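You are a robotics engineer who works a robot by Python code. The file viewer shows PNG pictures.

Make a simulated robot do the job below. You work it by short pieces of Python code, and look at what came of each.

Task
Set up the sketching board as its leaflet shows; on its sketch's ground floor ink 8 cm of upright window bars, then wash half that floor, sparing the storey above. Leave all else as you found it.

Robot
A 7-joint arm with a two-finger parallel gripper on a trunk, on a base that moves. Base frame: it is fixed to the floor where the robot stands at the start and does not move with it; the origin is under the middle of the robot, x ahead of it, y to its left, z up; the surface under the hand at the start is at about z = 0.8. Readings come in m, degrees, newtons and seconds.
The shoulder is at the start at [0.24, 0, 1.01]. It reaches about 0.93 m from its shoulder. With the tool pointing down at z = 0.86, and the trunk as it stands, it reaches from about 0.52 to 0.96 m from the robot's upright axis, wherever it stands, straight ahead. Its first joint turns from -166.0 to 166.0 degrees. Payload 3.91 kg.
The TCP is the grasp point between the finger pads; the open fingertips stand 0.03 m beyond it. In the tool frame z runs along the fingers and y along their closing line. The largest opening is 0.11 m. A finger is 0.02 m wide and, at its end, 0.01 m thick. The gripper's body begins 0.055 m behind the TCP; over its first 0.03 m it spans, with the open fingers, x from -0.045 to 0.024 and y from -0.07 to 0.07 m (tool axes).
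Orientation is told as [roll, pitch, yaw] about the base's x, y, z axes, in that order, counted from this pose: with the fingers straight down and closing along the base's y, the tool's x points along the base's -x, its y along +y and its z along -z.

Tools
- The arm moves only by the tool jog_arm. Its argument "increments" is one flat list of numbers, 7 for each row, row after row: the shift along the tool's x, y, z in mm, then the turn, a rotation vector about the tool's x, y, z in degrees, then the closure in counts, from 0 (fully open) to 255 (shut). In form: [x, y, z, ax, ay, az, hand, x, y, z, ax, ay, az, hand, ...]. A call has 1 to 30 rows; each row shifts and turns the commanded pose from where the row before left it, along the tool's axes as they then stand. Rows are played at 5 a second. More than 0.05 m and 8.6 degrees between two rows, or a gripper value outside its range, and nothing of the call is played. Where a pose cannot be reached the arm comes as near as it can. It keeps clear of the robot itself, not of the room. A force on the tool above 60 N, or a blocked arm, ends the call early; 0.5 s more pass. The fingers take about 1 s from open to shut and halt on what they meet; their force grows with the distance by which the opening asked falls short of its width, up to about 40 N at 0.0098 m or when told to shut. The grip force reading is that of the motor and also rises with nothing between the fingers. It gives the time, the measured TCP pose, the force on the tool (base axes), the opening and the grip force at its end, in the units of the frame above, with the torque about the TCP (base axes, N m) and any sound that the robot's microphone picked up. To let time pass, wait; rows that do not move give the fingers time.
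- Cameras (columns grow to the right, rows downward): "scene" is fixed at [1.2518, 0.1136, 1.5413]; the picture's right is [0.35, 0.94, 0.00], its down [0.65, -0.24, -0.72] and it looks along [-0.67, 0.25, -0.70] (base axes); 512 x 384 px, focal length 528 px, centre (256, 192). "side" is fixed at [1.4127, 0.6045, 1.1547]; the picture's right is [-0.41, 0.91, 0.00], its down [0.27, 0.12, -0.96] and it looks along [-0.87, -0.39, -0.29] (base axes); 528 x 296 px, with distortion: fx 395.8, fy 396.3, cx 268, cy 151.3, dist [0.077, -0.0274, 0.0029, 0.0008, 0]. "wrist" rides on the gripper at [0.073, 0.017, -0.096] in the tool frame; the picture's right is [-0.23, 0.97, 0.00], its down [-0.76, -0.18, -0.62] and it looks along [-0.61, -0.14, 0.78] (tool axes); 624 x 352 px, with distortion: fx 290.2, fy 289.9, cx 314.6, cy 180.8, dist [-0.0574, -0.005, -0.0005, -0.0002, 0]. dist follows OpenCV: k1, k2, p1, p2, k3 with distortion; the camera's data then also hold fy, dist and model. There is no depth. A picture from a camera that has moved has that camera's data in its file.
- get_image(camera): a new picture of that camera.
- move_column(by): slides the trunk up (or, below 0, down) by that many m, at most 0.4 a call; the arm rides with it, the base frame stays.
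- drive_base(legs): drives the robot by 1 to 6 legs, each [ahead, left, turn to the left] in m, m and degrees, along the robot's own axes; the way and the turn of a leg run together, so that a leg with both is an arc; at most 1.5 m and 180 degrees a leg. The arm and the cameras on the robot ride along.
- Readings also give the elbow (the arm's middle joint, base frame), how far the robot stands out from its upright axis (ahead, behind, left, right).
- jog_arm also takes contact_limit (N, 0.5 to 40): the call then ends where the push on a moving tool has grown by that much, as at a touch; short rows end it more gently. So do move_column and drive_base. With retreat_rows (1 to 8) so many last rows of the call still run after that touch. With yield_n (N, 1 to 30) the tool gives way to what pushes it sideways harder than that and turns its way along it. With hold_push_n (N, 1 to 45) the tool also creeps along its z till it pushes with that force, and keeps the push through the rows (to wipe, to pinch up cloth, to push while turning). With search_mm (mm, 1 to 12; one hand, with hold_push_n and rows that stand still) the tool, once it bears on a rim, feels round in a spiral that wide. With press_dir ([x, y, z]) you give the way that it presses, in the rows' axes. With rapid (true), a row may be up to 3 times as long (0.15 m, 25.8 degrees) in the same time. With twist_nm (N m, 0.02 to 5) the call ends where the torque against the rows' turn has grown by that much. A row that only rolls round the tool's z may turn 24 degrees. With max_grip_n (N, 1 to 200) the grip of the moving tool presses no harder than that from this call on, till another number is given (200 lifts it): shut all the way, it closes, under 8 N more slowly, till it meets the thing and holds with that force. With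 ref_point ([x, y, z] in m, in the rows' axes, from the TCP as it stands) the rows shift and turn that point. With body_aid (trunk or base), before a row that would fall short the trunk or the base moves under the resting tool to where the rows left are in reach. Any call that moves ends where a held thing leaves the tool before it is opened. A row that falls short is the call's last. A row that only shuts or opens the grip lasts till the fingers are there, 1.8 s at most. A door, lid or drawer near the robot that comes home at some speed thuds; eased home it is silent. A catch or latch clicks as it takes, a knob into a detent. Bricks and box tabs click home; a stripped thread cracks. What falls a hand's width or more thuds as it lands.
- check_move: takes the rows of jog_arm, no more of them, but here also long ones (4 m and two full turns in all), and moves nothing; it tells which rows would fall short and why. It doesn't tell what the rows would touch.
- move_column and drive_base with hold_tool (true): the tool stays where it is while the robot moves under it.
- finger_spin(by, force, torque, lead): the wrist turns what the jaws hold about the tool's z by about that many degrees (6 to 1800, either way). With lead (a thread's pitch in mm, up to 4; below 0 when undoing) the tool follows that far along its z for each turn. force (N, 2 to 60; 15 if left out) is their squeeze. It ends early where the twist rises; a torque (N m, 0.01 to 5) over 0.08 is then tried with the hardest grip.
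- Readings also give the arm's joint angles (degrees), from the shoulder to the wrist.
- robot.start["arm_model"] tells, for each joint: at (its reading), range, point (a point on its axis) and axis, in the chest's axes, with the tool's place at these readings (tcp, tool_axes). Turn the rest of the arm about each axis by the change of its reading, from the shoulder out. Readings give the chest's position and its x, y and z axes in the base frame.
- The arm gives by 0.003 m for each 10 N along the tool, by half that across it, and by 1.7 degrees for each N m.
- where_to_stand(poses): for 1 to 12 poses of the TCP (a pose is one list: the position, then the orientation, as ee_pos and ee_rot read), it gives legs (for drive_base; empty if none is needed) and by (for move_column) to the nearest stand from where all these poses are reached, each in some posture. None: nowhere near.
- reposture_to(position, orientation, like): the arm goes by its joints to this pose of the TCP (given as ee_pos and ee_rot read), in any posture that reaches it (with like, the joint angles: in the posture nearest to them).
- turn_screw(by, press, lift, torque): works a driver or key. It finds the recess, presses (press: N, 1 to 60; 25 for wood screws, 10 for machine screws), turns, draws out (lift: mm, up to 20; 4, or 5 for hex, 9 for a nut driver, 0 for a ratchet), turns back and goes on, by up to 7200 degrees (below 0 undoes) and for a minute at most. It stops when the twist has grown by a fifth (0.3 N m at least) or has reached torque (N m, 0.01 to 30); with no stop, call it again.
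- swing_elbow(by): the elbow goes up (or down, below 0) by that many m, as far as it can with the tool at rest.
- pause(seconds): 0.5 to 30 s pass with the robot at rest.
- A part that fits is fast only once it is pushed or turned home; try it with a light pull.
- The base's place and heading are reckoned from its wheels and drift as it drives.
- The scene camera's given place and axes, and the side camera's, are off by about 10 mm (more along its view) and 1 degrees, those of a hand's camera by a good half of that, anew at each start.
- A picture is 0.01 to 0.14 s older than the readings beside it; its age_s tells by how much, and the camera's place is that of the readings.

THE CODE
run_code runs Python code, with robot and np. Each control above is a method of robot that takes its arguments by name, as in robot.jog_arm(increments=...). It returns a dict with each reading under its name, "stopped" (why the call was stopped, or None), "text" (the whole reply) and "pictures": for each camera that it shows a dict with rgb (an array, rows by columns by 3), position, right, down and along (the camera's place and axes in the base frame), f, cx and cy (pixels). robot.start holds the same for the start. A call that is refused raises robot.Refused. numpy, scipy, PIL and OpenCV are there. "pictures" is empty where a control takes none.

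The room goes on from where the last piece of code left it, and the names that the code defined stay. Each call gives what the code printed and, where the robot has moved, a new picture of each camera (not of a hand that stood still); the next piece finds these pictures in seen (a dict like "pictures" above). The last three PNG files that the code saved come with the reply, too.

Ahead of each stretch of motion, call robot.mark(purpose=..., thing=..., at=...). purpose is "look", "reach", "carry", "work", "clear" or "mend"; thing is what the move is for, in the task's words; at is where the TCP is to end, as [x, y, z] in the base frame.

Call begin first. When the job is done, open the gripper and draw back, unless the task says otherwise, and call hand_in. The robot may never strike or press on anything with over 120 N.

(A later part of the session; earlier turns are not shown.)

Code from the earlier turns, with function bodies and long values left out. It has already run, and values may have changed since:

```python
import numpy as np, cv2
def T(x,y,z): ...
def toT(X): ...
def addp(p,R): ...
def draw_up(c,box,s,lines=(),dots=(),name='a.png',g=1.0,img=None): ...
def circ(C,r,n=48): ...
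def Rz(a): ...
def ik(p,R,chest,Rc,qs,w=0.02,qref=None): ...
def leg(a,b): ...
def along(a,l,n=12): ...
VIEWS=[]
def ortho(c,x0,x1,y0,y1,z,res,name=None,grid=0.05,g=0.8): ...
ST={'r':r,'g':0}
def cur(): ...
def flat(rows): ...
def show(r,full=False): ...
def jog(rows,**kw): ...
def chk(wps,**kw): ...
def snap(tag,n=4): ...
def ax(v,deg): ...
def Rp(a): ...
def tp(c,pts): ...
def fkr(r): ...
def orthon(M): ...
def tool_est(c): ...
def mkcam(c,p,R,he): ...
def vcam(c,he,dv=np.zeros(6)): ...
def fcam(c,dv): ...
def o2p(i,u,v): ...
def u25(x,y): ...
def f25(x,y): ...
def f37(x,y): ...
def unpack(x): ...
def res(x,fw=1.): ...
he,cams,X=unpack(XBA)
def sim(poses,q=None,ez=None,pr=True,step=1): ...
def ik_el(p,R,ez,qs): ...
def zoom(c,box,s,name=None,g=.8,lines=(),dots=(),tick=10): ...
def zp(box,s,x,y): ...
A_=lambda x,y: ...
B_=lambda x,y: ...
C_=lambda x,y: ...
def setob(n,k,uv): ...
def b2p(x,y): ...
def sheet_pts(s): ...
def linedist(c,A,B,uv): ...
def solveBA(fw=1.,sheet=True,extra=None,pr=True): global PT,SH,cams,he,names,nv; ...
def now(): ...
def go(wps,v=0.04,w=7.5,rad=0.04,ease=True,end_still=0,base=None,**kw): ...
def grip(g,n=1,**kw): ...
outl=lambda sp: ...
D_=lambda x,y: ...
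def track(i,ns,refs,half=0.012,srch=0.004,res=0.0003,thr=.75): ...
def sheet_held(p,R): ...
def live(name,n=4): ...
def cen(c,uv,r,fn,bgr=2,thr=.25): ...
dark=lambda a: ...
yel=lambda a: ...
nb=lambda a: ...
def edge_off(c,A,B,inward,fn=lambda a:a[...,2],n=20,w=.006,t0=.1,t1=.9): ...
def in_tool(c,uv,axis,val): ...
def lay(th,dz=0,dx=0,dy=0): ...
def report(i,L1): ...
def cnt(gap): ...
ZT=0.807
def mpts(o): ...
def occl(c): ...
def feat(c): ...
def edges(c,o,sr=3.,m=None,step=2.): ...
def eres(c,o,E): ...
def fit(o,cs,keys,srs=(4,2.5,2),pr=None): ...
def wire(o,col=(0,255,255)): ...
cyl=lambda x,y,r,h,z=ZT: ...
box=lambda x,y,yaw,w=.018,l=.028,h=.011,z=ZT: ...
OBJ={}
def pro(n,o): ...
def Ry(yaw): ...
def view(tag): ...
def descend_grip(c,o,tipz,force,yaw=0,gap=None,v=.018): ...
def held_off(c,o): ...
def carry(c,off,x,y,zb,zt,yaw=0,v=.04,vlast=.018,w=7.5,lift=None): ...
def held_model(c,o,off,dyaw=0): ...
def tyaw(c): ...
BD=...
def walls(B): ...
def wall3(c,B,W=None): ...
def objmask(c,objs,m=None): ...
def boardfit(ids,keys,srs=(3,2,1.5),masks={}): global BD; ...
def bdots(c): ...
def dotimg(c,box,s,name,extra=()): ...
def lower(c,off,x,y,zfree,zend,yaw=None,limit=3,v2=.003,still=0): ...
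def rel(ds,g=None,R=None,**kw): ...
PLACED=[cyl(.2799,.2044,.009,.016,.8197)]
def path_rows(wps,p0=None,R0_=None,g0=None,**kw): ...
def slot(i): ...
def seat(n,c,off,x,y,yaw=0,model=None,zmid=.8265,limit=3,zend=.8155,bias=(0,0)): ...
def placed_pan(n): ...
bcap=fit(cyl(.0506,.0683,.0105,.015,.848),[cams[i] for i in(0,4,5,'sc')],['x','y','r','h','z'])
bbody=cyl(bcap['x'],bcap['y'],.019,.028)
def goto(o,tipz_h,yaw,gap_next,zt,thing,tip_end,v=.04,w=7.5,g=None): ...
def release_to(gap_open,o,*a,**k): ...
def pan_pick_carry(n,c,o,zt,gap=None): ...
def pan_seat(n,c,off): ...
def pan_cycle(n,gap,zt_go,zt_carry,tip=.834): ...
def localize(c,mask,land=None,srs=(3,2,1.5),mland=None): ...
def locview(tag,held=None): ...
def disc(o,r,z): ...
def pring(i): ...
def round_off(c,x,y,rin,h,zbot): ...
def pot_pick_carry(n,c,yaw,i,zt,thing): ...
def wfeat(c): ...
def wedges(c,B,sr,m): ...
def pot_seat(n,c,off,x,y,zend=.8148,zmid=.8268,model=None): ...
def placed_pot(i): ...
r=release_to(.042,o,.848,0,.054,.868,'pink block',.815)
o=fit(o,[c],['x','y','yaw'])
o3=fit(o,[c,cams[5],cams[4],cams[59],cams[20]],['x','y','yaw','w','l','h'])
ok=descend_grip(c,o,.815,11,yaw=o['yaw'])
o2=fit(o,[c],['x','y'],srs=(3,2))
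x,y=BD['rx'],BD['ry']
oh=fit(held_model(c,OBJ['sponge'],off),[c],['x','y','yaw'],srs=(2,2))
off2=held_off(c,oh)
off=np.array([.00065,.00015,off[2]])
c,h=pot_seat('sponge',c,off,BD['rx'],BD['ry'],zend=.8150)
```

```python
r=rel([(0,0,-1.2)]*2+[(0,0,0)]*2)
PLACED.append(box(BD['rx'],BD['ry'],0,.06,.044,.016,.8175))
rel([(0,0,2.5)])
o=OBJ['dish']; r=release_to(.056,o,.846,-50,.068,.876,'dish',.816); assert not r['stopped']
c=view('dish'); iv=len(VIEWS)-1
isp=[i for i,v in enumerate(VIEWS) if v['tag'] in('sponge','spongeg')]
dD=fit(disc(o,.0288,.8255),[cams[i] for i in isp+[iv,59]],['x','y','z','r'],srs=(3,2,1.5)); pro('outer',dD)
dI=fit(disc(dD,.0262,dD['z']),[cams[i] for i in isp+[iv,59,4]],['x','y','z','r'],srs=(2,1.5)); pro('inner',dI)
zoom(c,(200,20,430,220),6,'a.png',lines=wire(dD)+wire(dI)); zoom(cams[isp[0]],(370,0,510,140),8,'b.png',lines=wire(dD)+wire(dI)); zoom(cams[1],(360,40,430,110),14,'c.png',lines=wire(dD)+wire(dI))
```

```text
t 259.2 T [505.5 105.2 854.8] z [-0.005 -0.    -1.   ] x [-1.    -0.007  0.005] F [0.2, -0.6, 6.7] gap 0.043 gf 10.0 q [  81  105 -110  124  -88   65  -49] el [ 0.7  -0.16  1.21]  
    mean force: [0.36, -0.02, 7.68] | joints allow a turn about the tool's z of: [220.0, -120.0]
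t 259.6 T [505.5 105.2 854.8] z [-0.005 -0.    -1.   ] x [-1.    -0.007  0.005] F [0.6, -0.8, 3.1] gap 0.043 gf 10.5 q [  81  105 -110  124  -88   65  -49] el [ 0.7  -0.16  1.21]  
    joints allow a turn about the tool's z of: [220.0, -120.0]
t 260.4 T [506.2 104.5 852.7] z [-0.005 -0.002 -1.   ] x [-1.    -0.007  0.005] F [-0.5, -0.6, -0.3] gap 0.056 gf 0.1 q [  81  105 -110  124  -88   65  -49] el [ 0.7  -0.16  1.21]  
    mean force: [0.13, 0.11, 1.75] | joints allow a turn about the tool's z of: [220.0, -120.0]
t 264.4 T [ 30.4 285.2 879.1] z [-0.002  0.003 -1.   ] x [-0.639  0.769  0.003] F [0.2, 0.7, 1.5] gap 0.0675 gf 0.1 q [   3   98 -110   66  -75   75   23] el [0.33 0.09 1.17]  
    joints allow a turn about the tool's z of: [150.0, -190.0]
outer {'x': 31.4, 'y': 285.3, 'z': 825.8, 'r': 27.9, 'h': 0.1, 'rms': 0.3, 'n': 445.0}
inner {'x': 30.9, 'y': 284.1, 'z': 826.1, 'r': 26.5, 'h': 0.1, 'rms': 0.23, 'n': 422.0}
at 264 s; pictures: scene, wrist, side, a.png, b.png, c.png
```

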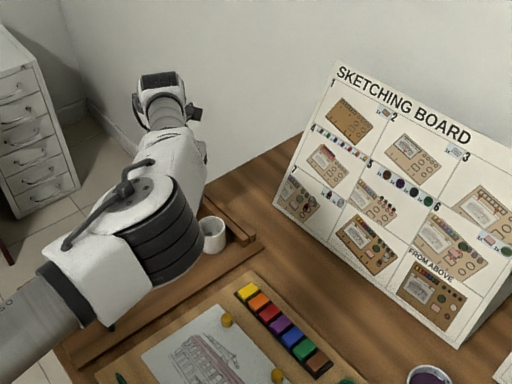

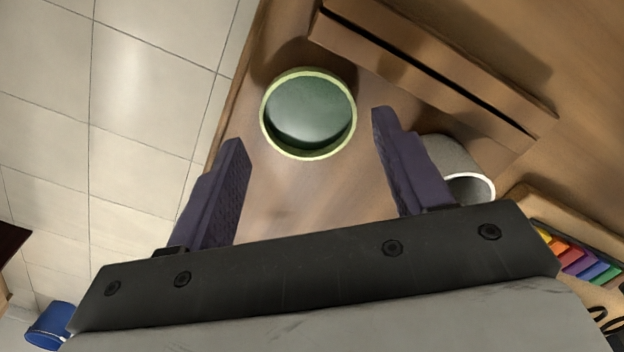

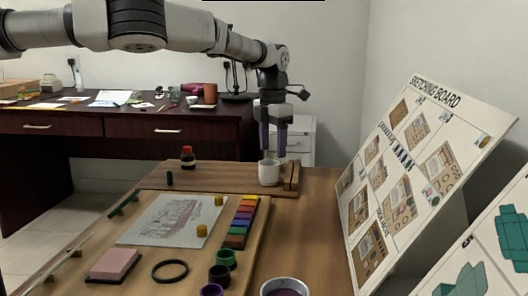

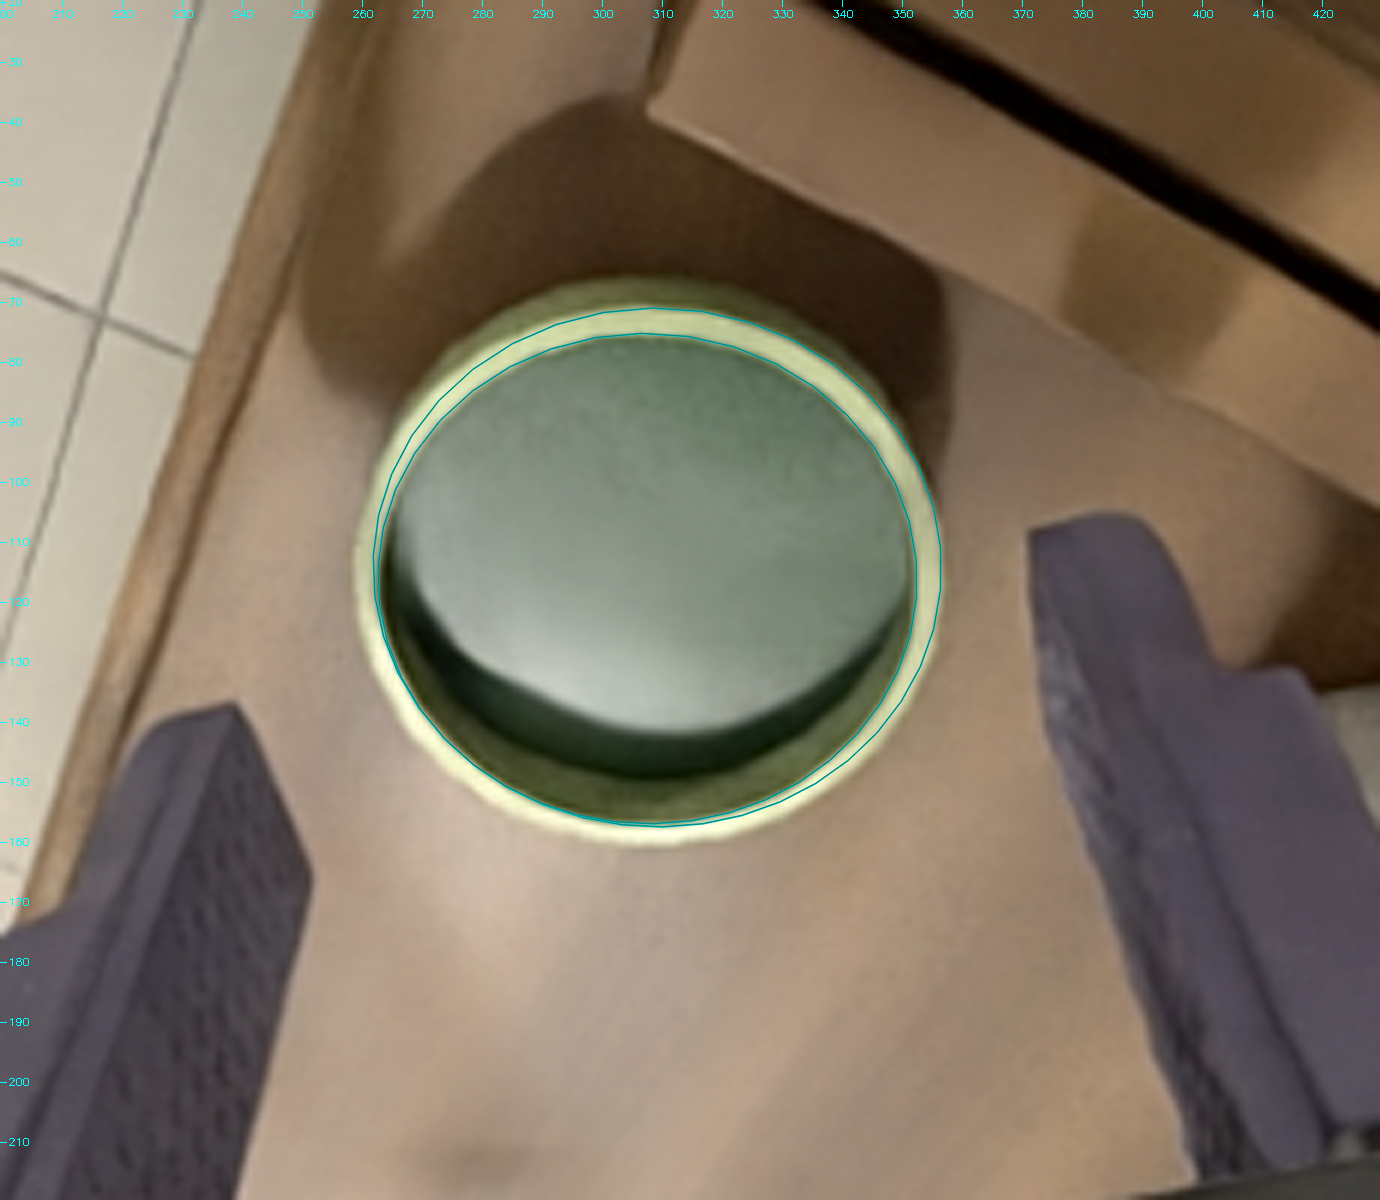

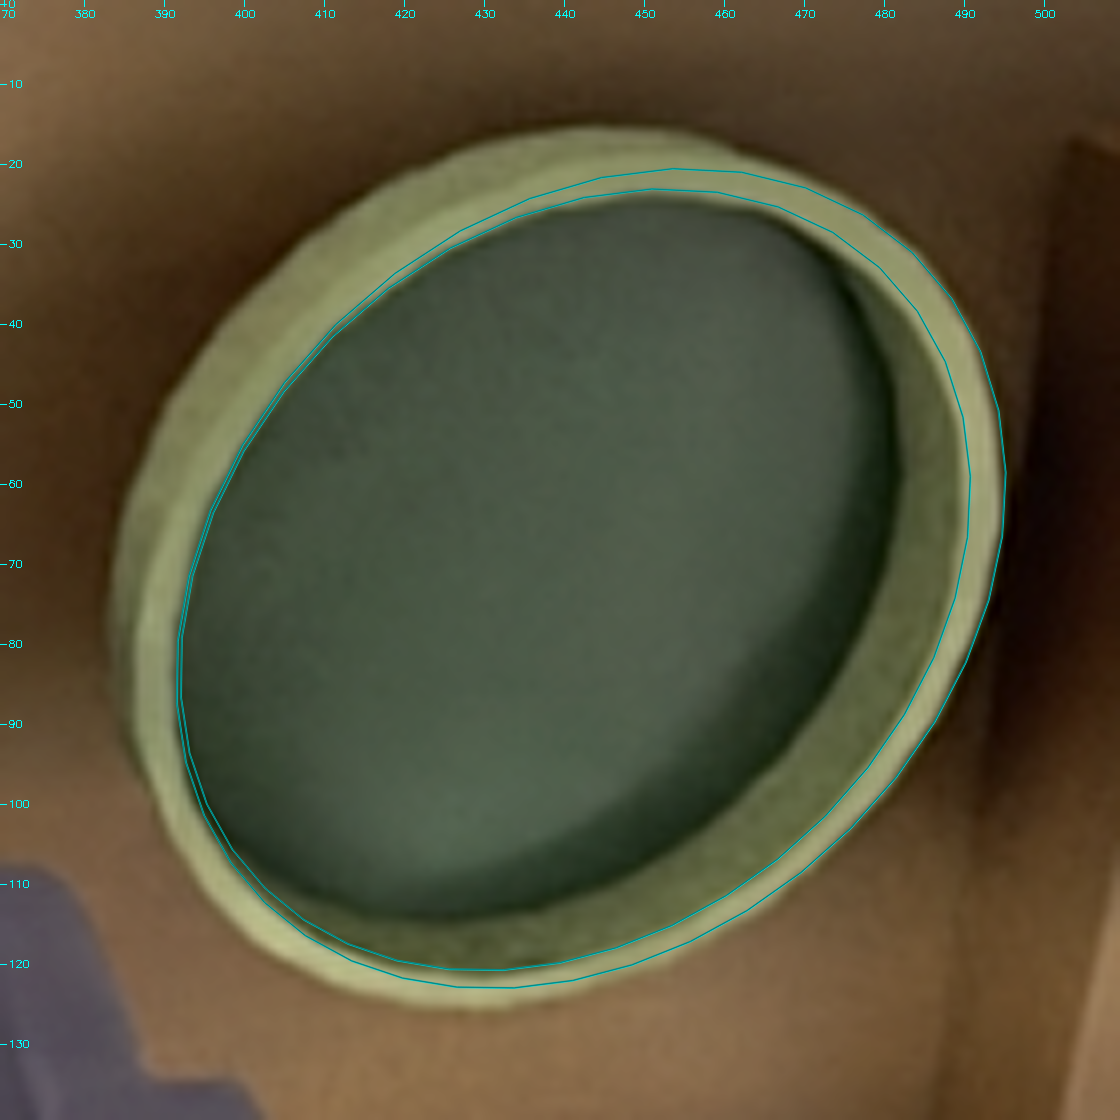

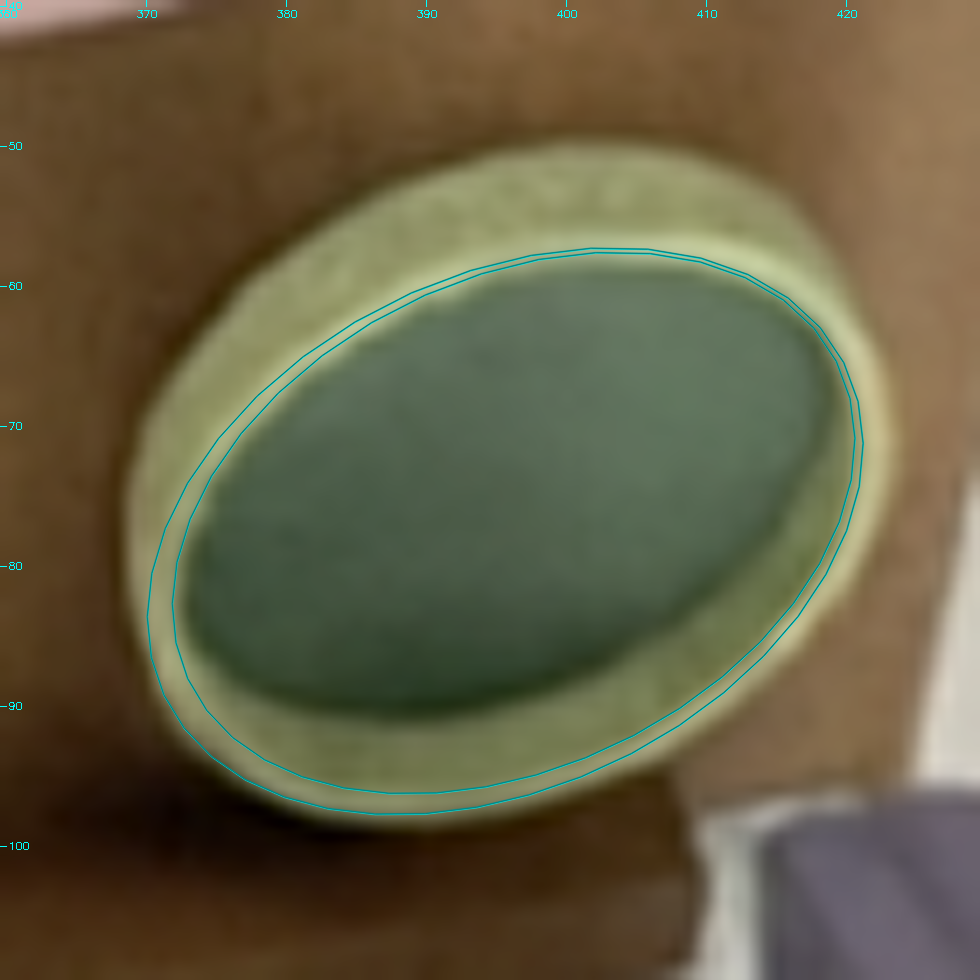

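```python
print(dI, BD)
print(now())
```

```text
{'k': 'cyl', 'x': np.float64(0.030872054889289003), 'y': np.float64(0.28411599989949926), 'z': np.float64(0.8260756318429594), 'r': np.float64(0.026540911558717368), 'h': 5e-05, 'rms': 0.23283157351962364, 'n': 422} {'zb': 0.8183, 'hr': np.float64(0.0032255646274375735), 'lx': np.float64(0.33953537005672974), 'ly': np.float64(0.2642398286221615), 'lyaw': np.float64(0.015835626131225904), 'pitch': np.float64(0.026899107678653004), 'sw': np.float64(0.021722143823253694), 'sl': np.float64(0.031448350392352546), 'ow': np.float64(0.1919239731392549), 'ol': np.float64(0.037187788830019525), 'px': np.float64(0.47981653520794104), 'py': np.float64(0.26437035542127413), 'pp': np.float64(0.04206697585059595), 'pri': np.float64(0.012661055430749852), 'pro': np.float64(0.015600413471763042), 'dx': np.float64(0.5050224948683887), 'dy': np.float64(0.18667055486500242), 'dri': np.float64(0.022244341710648857), 'dro': np.float64(0.025472260627907525), 'cx': np.float64(0.5979957325606985), 'cy': np.float64(0.18708854841179792), 'cri': np.float64(0.022663529137809956), 'cro': np.float64(0.02573125730482254), 'bx': np.float64(0.5980158244814514), 'by': np.float64(0.10688098686587695), 'bri': np.float64(0.018269859373156627), 'bro': np.float64(0.021929903197369878), 'rx': np.float64(0.5047875036919445), 'ry': np.float64(0.10435858517660712), 'rw': np.float64(0.06278028836707311), 'rl': np.float64(0.04667058460694533), 'rt': np.float64(0.002410264665676288)}
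(array([0.55415371, 0.22254906, 0.87891682]), array([[-0.82506765,  0.5650242 , -0.00332054],
       [ 0.56502151,  0.82507424,  0.00179   ],
       [ 0.00375108, -0.0003993 , -0.99999288]]))
at 264 s; pictures: none, as the robot has not moved
```

```python
from PIL import Image
Image.fromarray(c['rgb']).resize((1248,704),Image.LANCZOS).save('a.png')
s=live('scene'); Image.fromarray(s['rgb']).resize((1024,768),Image.LANCZOS).save('b.png')
s2=live('side'); Image.fromarray(s2['rgb']).resize((1056,592),Image.LANCZOS).save('c.png')
print(OBJ['dish'],OBJ['cup'],bcap,bbody)
print(toT(c['tp']))
```

```text
{'k': 'cyl', 'x': np.float64(0.03140109737291062), 'y': np.float64(0.2853285057638628), 'z': 0.807, 'r': np.float64(0.027941753897053938), 'h': np.float64(0.020120379366534047), 'r0': np.float64(0.021694000137224154), 'rms': 0.2921154555539572, 'n': 154} {'k': 'cyl', 'x': np.float64(0.12762900705898053), 'y': np.float64(0.2863225716564284), 'z': 0.807, 'r': np.float64(0.02511390843792832), 'h': np.float64(0.05020558788064871), 'r0': np.float64(0.02159545339246363), 'rms': 0.2664472581060605, 'n': 306} {'k': 'cyl', 'x': np.float64(0.05075135623776684), 'y': np.float64(0.06774497319167977), 'z': np.float64(0.8492784117939005), 'r': np.float64(0.011559666796105095), 'h': np.float64(0.014384033408400559), 'rms': 0.20056492606912046, 'n': 138} {'k': 'cyl', 'x': np.float64(0.05075135623776684), 'y': np.float64(0.06774497319167977), 'z': 0.807, 'r': 0.019, 'h': 0.028}
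[0.03088602 0.28443997 0.87891682]
at 264 s; pictures: a.png, b.png, c.png
```

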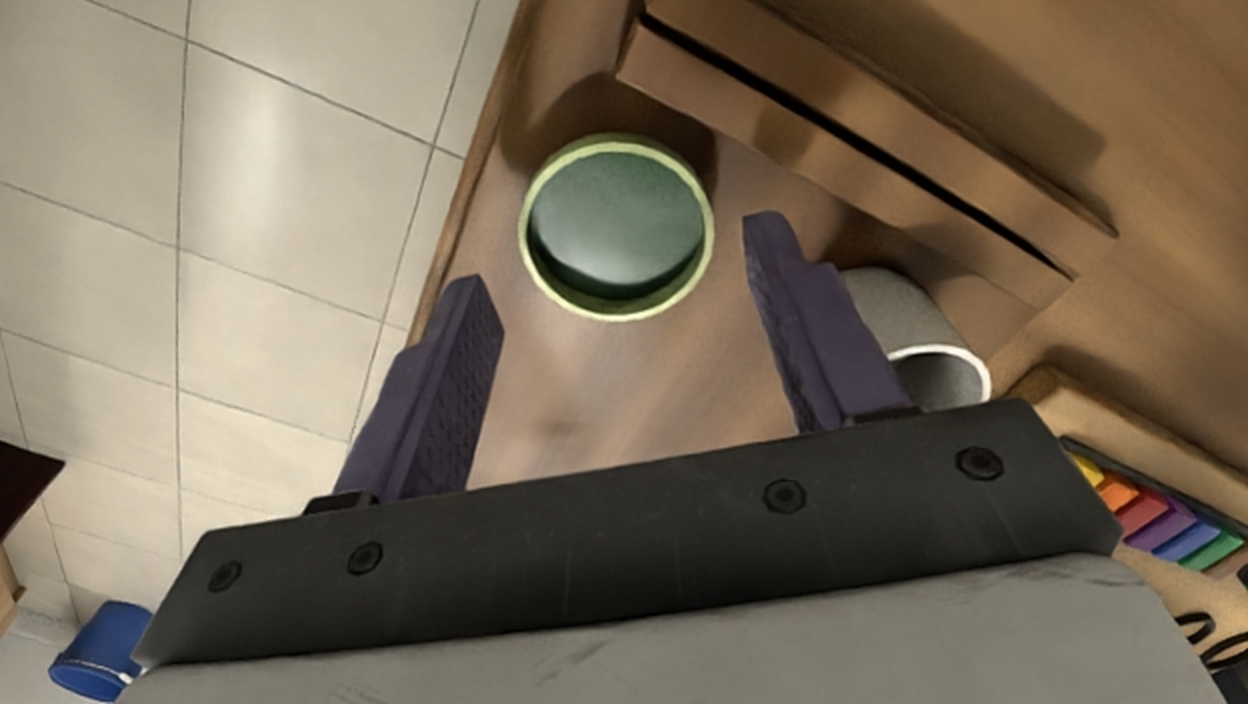

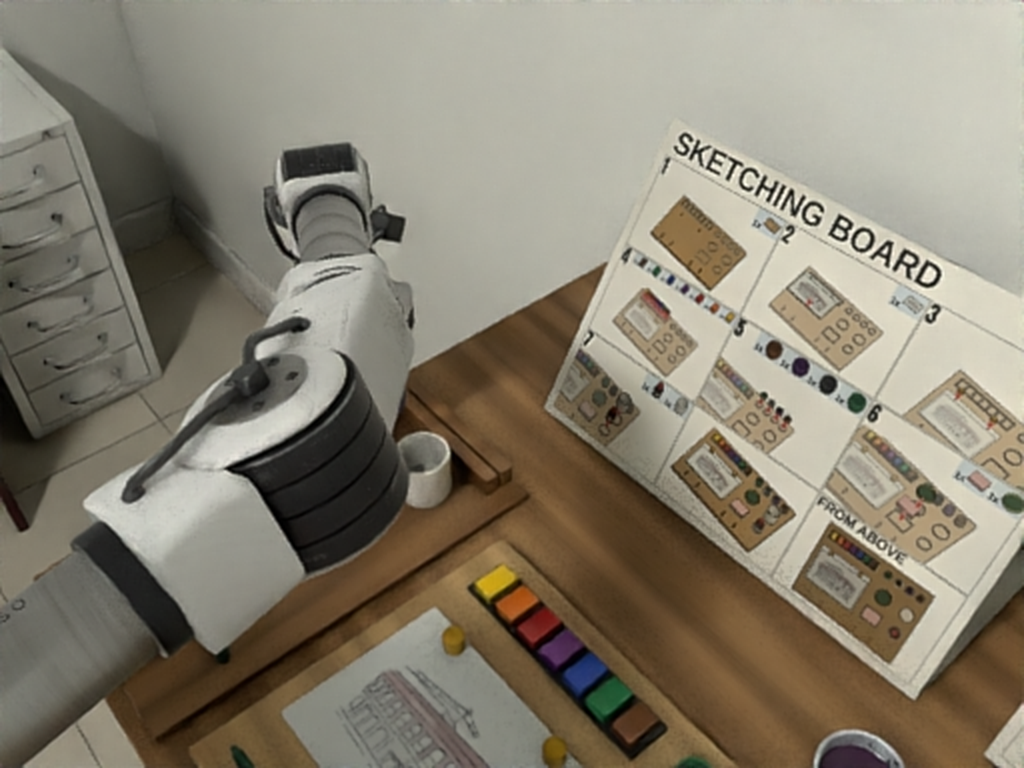

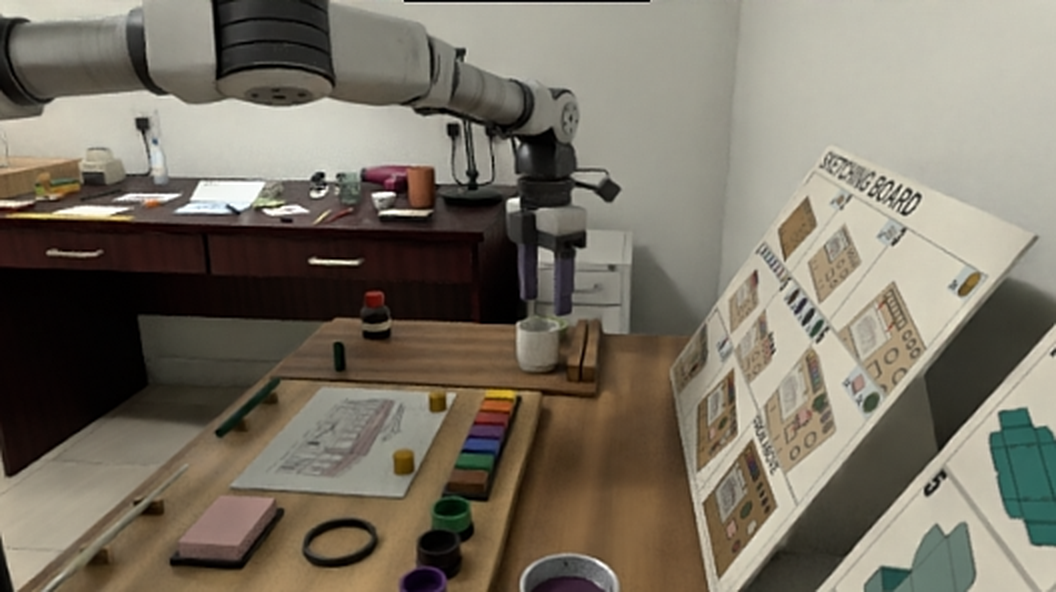

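```python
off,d=round_off(c,dI['x'],dI['y'],dI['r'],dI['z']-ZT,ZT); print(d)
ok=descend_grip(c,d,.816,15,yaw=-50)
c=view('dishg'); off,d=round_off(c,d['x'],d['y'],dI['r'],dI['z']-ZT,ZT); print(np.round(off*1000,2),d)
Image.fromarray(c['rgb']).resize((1248,704),Image.LANCZOS).save('a.png')
```

```text
{'k': 'cyl', 'x': np.float64(0.030974688626785405), 'y': np.float64(0.28409766809373216), 'z': np.float64(0.8260756318429594), 'r': np.float64(0.026540911558717368), 'h': 5e-05, 'rms': 0.10598323751805283, 'n': 137}
t 265.5 T [ 32.1 285.7 845.6] z [ 0.004 -0.002 -1.   ] x [-0.646  0.764 -0.003] F [0.1, -0.6, 0.3] gap 0.0675 gf 0.0 q [   2   95 -111   64  -76   74   22] el [0.32 0.09 1.14]  
    joints allow a turn about the tool's z of: [150.0, -190.0]
t 267.0 T [ 32.2 285.8 845.8] z [ 0.004 -0.002 -1.   ] x [-0.646  0.764 -0.003] F [0.9, 0.2, 0.0] gap 0.0582 gf 11.7 q [   2   95 -111   64  -76   74   22] el [0.32 0.09 1.14]  
    mean force: [-0.15, -0.1, 0.09] | joints allow a turn about the tool's z of: [150.0, -190.0]
[-0.96 -0.05 38.77] {'k': 'cyl', 'x': np.float64(0.03216402011583282), 'y': np.float64(0.28490471312457905), 'z': np.float64(0.8260756318429594), 'r': np.float64(0.026540911558717368), 'h': 5e-05, 'rms': 0.322646080856306, 'n': 138}
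at 267 s; pictures: scene, wrist, side, a.png
```

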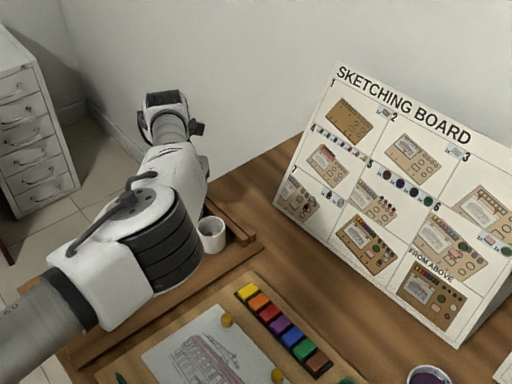

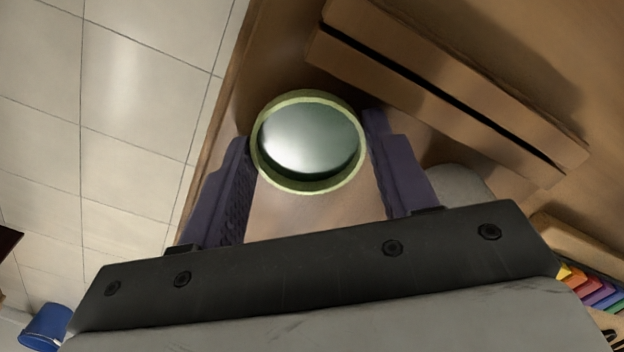

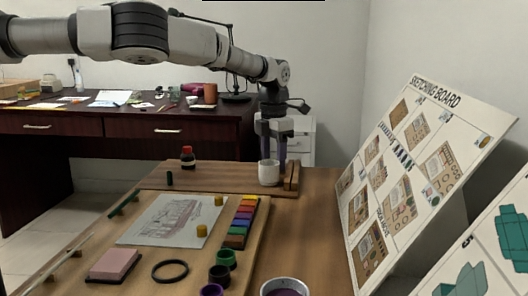

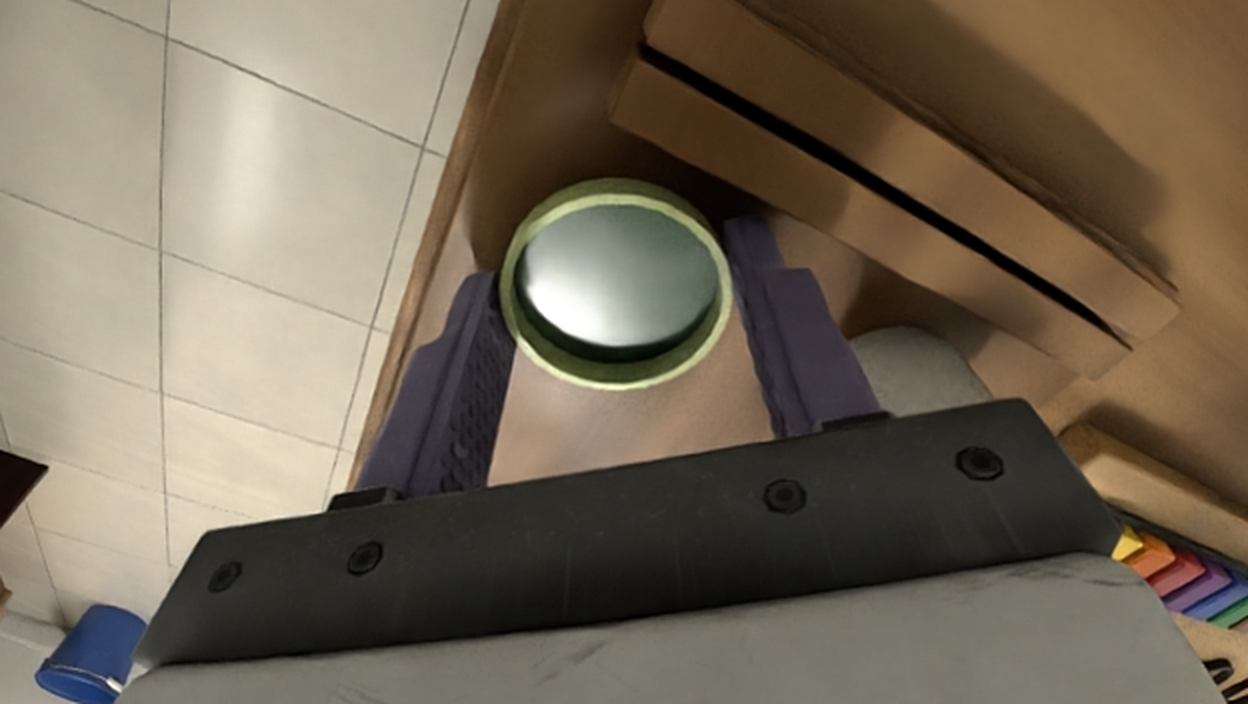

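```python
off[1]=0
robot.mark(purpose='carry',thing='dish',at=list(T(BD['dx'],BD['dy'],.8175+off[2])))
r=carry(c,off,BD['dx'],BD['dy'],.846,.876,v=.03,vlast=.013)
dishM=dict(OBJ['dish']); dishM.update(r=.029,h=.0192)
c=locview('dishh',(dishM,off)); print(np.round((toT(c['tp']+c['tR']@off)-[BD['dx'],BD['dy'],0])*1000,2))
Image.fromarray(c['rgb']).resize((1248,704),Image.LANCZOS).save('a.png')
```

```text
t 272.2 T [503.8 186.  883.4] z [ 0.003 -0.    -1.   ] x [-1.     0.002 -0.003] F [-0.2, 0.2, -0.9] gap 0.0582 gf 11.9 q [  72  104 -106  110  -82   71  -53] el [ 0.68 -0.11  1.2 ]  
    joints allow a turn about the tool's z of: [230.0, -120.0]
  loc 78 [0, 0, 0] [ 0.13 -0.66  0.07  0.   -0.   -0.23] med 0.35
[ -0.29  -1.36 844.24]
at 272 s; pictures: scene, wrist, side, a.png
```

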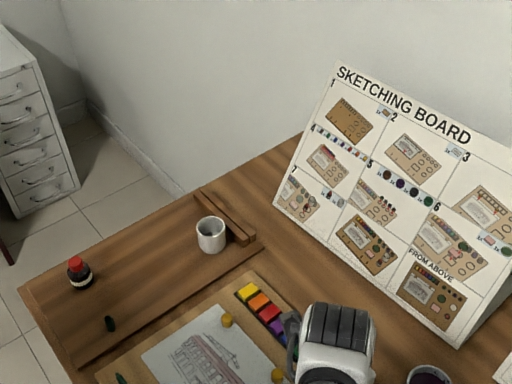

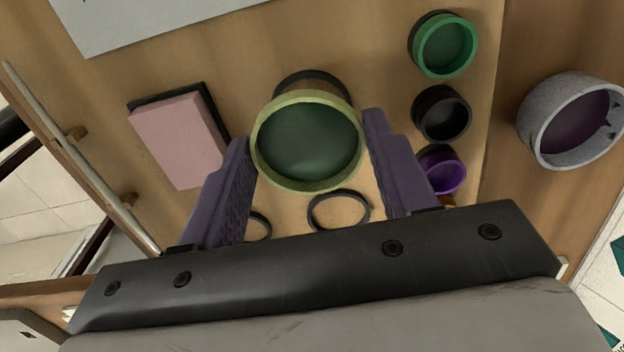

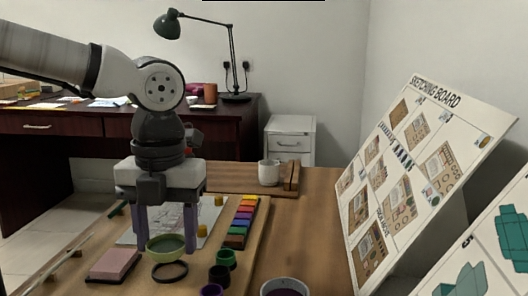

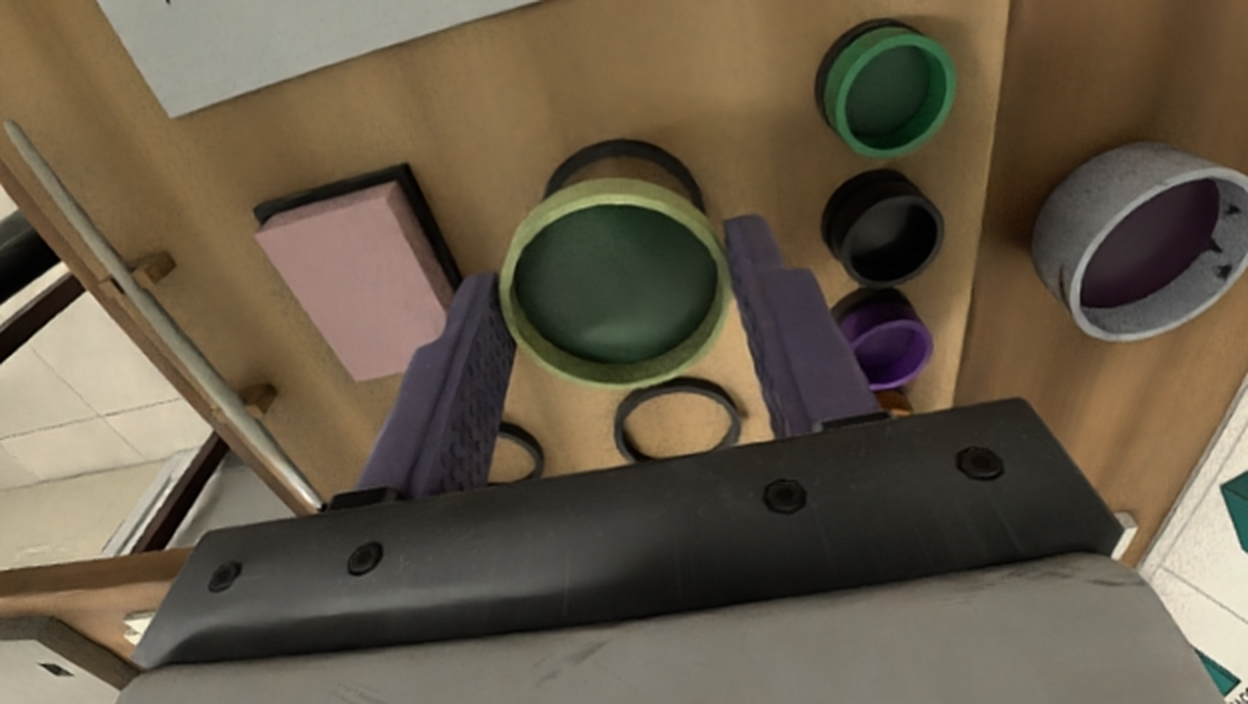

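```python
p=toT(c['tp']+c['tR']@off)
o2,d2=round_off(c,p[0],p[1],dI['r'],dI['z']-ZT,p[2]); print(np.round(o2*1000,2),d2['rms'])
off[0]=o2[0]
robot.mark(purpose='carry',thing='dish',at=list(T(BD['dx'],BD['dy'],.8175+off[2])))
c,h=pot_seat('dish',c,off,BD['dx'],BD['dy'],model=dishM)
Image.fromarray(c['rgb']).resize((1248,704),Image.LANCZOS).save('a.png')
s2=live('side'); zoom(s2,(100,200,260,296),6,'b.png')
```

```text
[-0.94 -0.03 38.77] 0.32524556421711703
t 273.6 T [504.7 188.3 866.7] z [ 0.003  0.002 -1.   ] x [-1.    -0.005 -0.003] F [1.1, 0.3, -0.2] gap 0.0582 gf 11.9 q [  71  102 -108  109  -84   70  -53] el [ 0.68 -0.1   1.19]  
    joints allow a turn about the tool's z of: [230.0, -110.0]
  loc 35 [0, 0, 0] [-0.48 -0.6  -0.59  0.01  0.01 -0.06] med 0.23
mid [ -0.69   0.33 826.89] yaw 0.24
t 276.2 T [506.1 188.  855.5] z [-0.007  0.002 -1.   ] x [-1.    -0.005  0.007] F [0.2, 0.5, 2.4] gap 0.0582 gf 11.9 q [  71  101 -109  108  -84   69  -54] el [ 0.68 -0.1   1.19]  
    mean force: [0.19, -0.23, 2.26] | joints allow a turn about the tool's z of: [230.0, -110.0]
  loc 22 [0, 0, 0] [-0.5  -1.15 -0.12  0.01  0.01 -0.04] med 0.24
end [  0.24   0.3  816.11] M [0.02, 0.01, 0.01]
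SNAP False
at 276 s; pictures: scene, wrist, side, a.png, b.png
```

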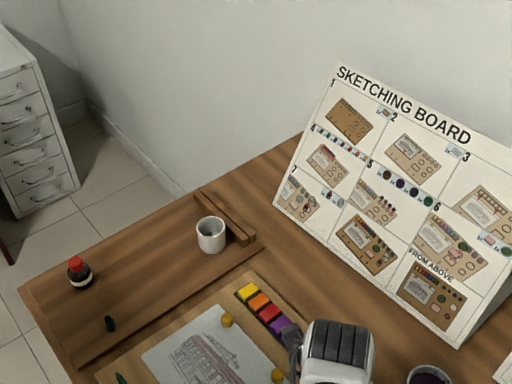

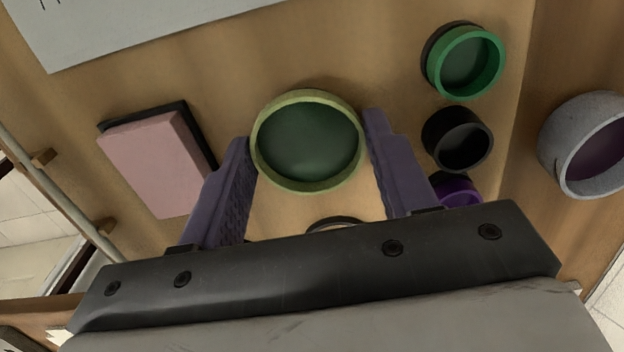

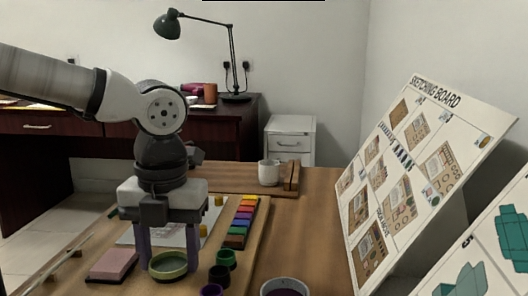

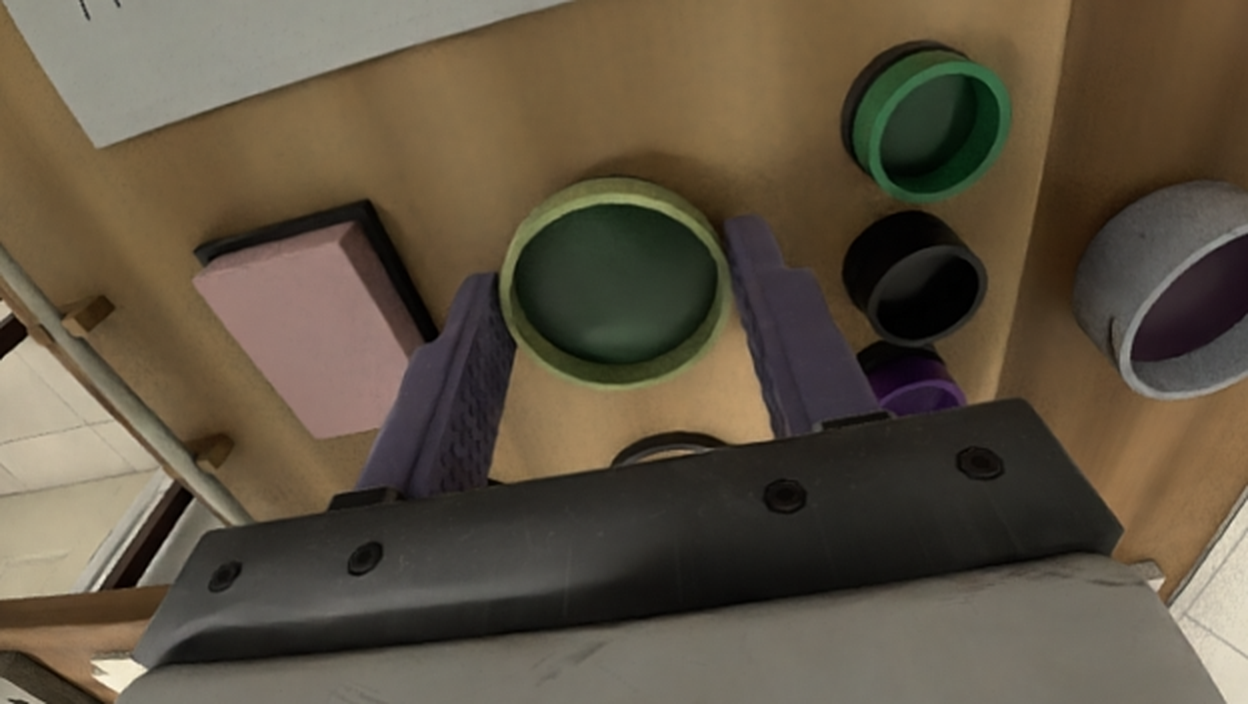

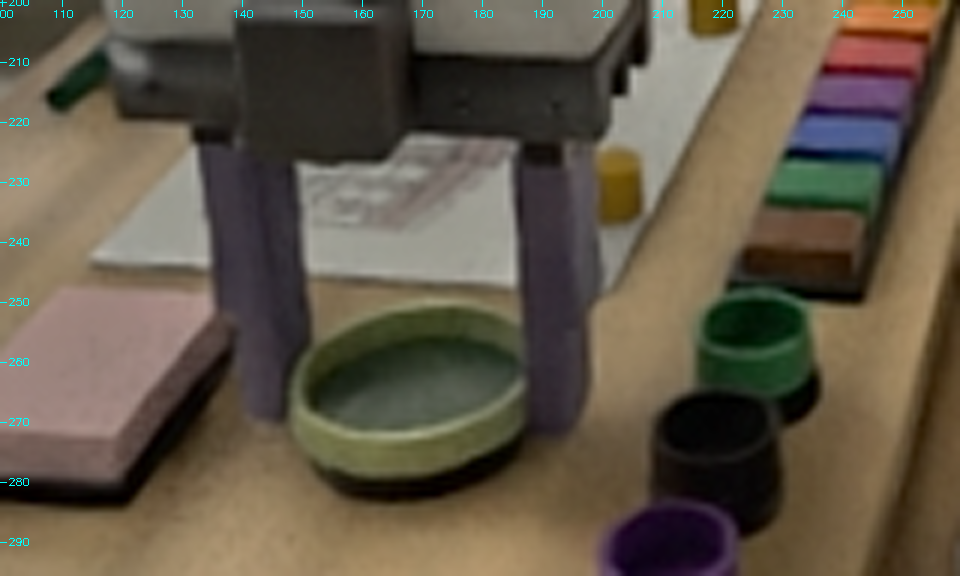

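```python
dP=dict(dishM); dP.update(x=BD['dx'],y=BD['dy'],z=.8175); PLACED.append(dP)
r=release_to(.066,bbody,.856,0,.052,.878,'ink bottle',.817)
c=view('bottle')
bc=fit(dict(bcap),[c],['x','y'],srs=(5,3,2)); print(bc)
zoom(c,(200,30,420,220),5,'a.png')
```

```text
t 277.0 T [505.8 188.2 854.3] z [-0.007  0.002 -1.   ] x [-1.    -0.005  0.007] F [-1.0, 0.8, -0.4] gap 0.0661 gf 0.0 q [  71  101 -109  108  -84   69  -54] el [ 0.68 -0.1   1.19]  
    mean force: [0.01, -0.09, 1.17] | joints allow a turn about the tool's z of: [230.0, -110.0]
t 281.2 T [ 51.9  66.2 887.4] z [ 0.004  0.005 -1.   ] x [-1.     0.003 -0.003] F [0.3, -0.3, 0.3] gap 0.0542 gf 0.1 q [  13  104 -105  113  -83   71   10] el [0.39 0.09 1.2 ]  
    joints allow a turn about the tool's z of: [170.0, -180.0]
{'k': 'cyl', 'x': np.float64(0.05147658969682721), 'y': np.float64(0.06671016695595204), 'z': np.float64(0.8492784117939005), 'r': np.float64(0.011559666796105095), 'h': np.float64(0.014384033408400559), 'rms': 0.4119533135871929, 'n': 81}
at 281 s; pictures: scene, wrist, side, a.png
```

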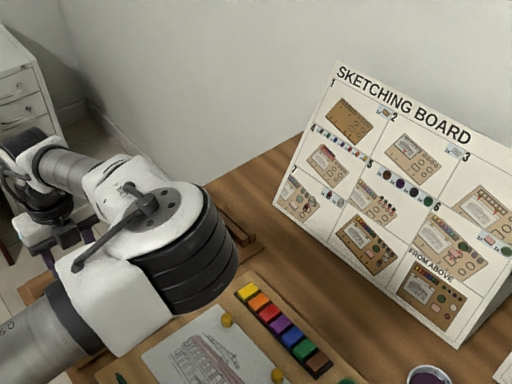

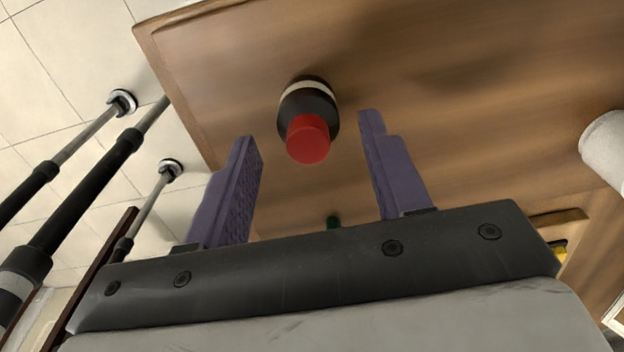

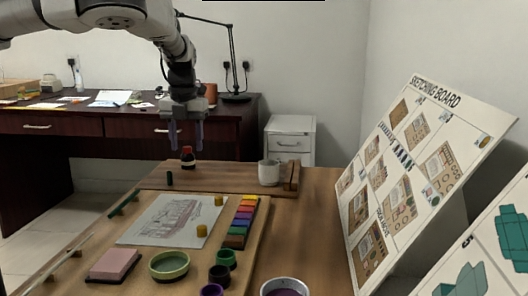

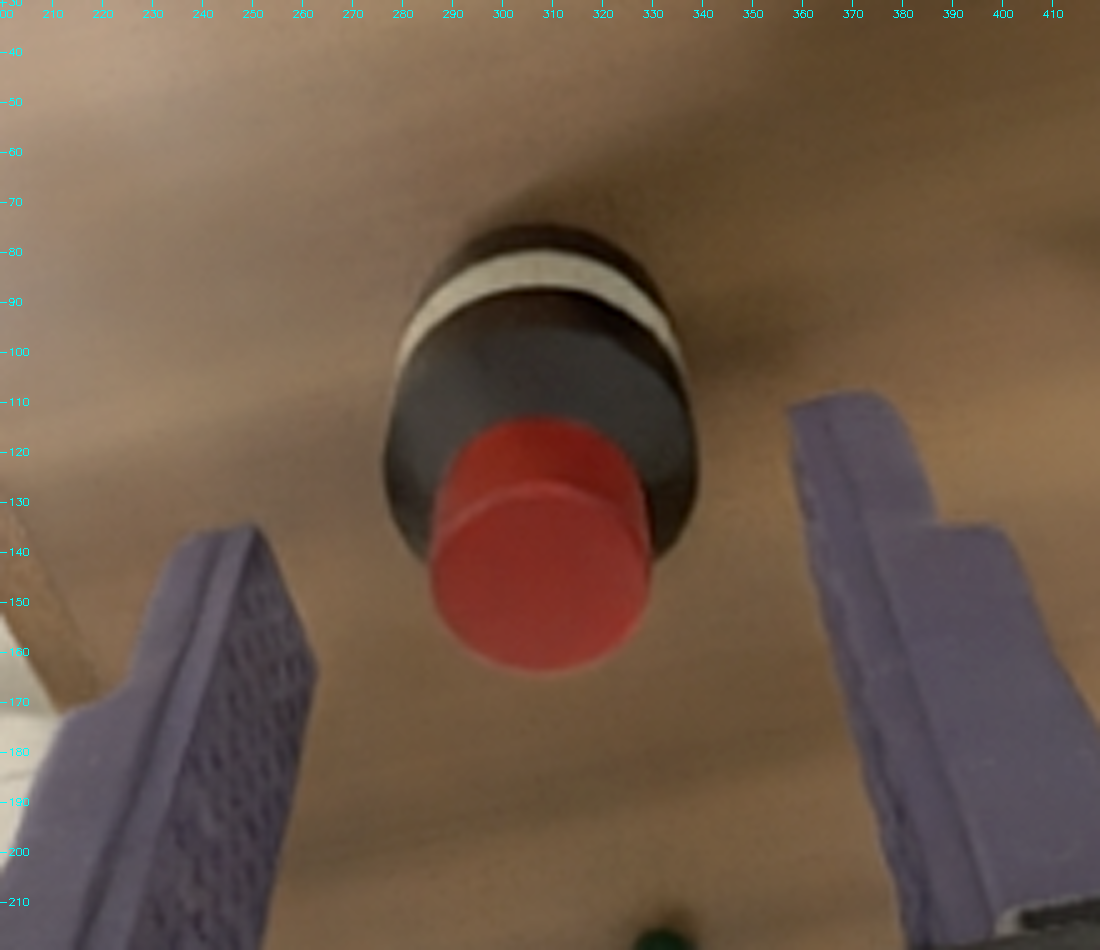

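```python
s2=live('side')
for z in (.861,.8637,.866):
    t=fit(cyl(bc['x'],bc['y'],.0116,.00005,z),[c],['x','y','r'],srs=(3,2,1.5)); print({k:round(float(v),4) for k,v in t.items() if k!='k'})
b0=fit(cyl(bc['x'],bc['y'],.0185,.00005,ZT),[c],['x'],srs=(3,2,1.5)); print(b0)
bb=dict(bbody); bb.update(x=bc['x'],y=bc['y'])
zoom(c,(240,50,380,180),7,'a.png',lines=wire(bc)+wire(bb))
zoom(s2,(160,125,220,180),14,'b.png',lines=wire(bc)+wire(bb))
```

```text
{'x': 0.0529, 'y': 0.0664, 'z': 0.861, 'r': 0.0116, 'h': 0.0001, 'rms': 0.094, 'n': 59.0}
{'x': 0.0512, 'y': 0.0668, 'z': 0.8637, 'r': 0.0113, 'h': 0.0001, 'rms': 0.1045, 'n': 60.0}
{'x': 0.0498, 'y': 0.0672, 'z': 0.866, 'r': 0.0111, 'h': 0.0001, 'rms': 0.1084, 'n': 61.0}
{'k': 'cyl', 'x': np.float64(0.052655247532572544), 'y': np.float64(0.06671016695595204), 'z': 0.807, 'r': 0.0185, 'h': 5e-05, 'rms': 0.1563496685491338, 'n': 52}
at 281 s; pictures: a.png, b.png
```

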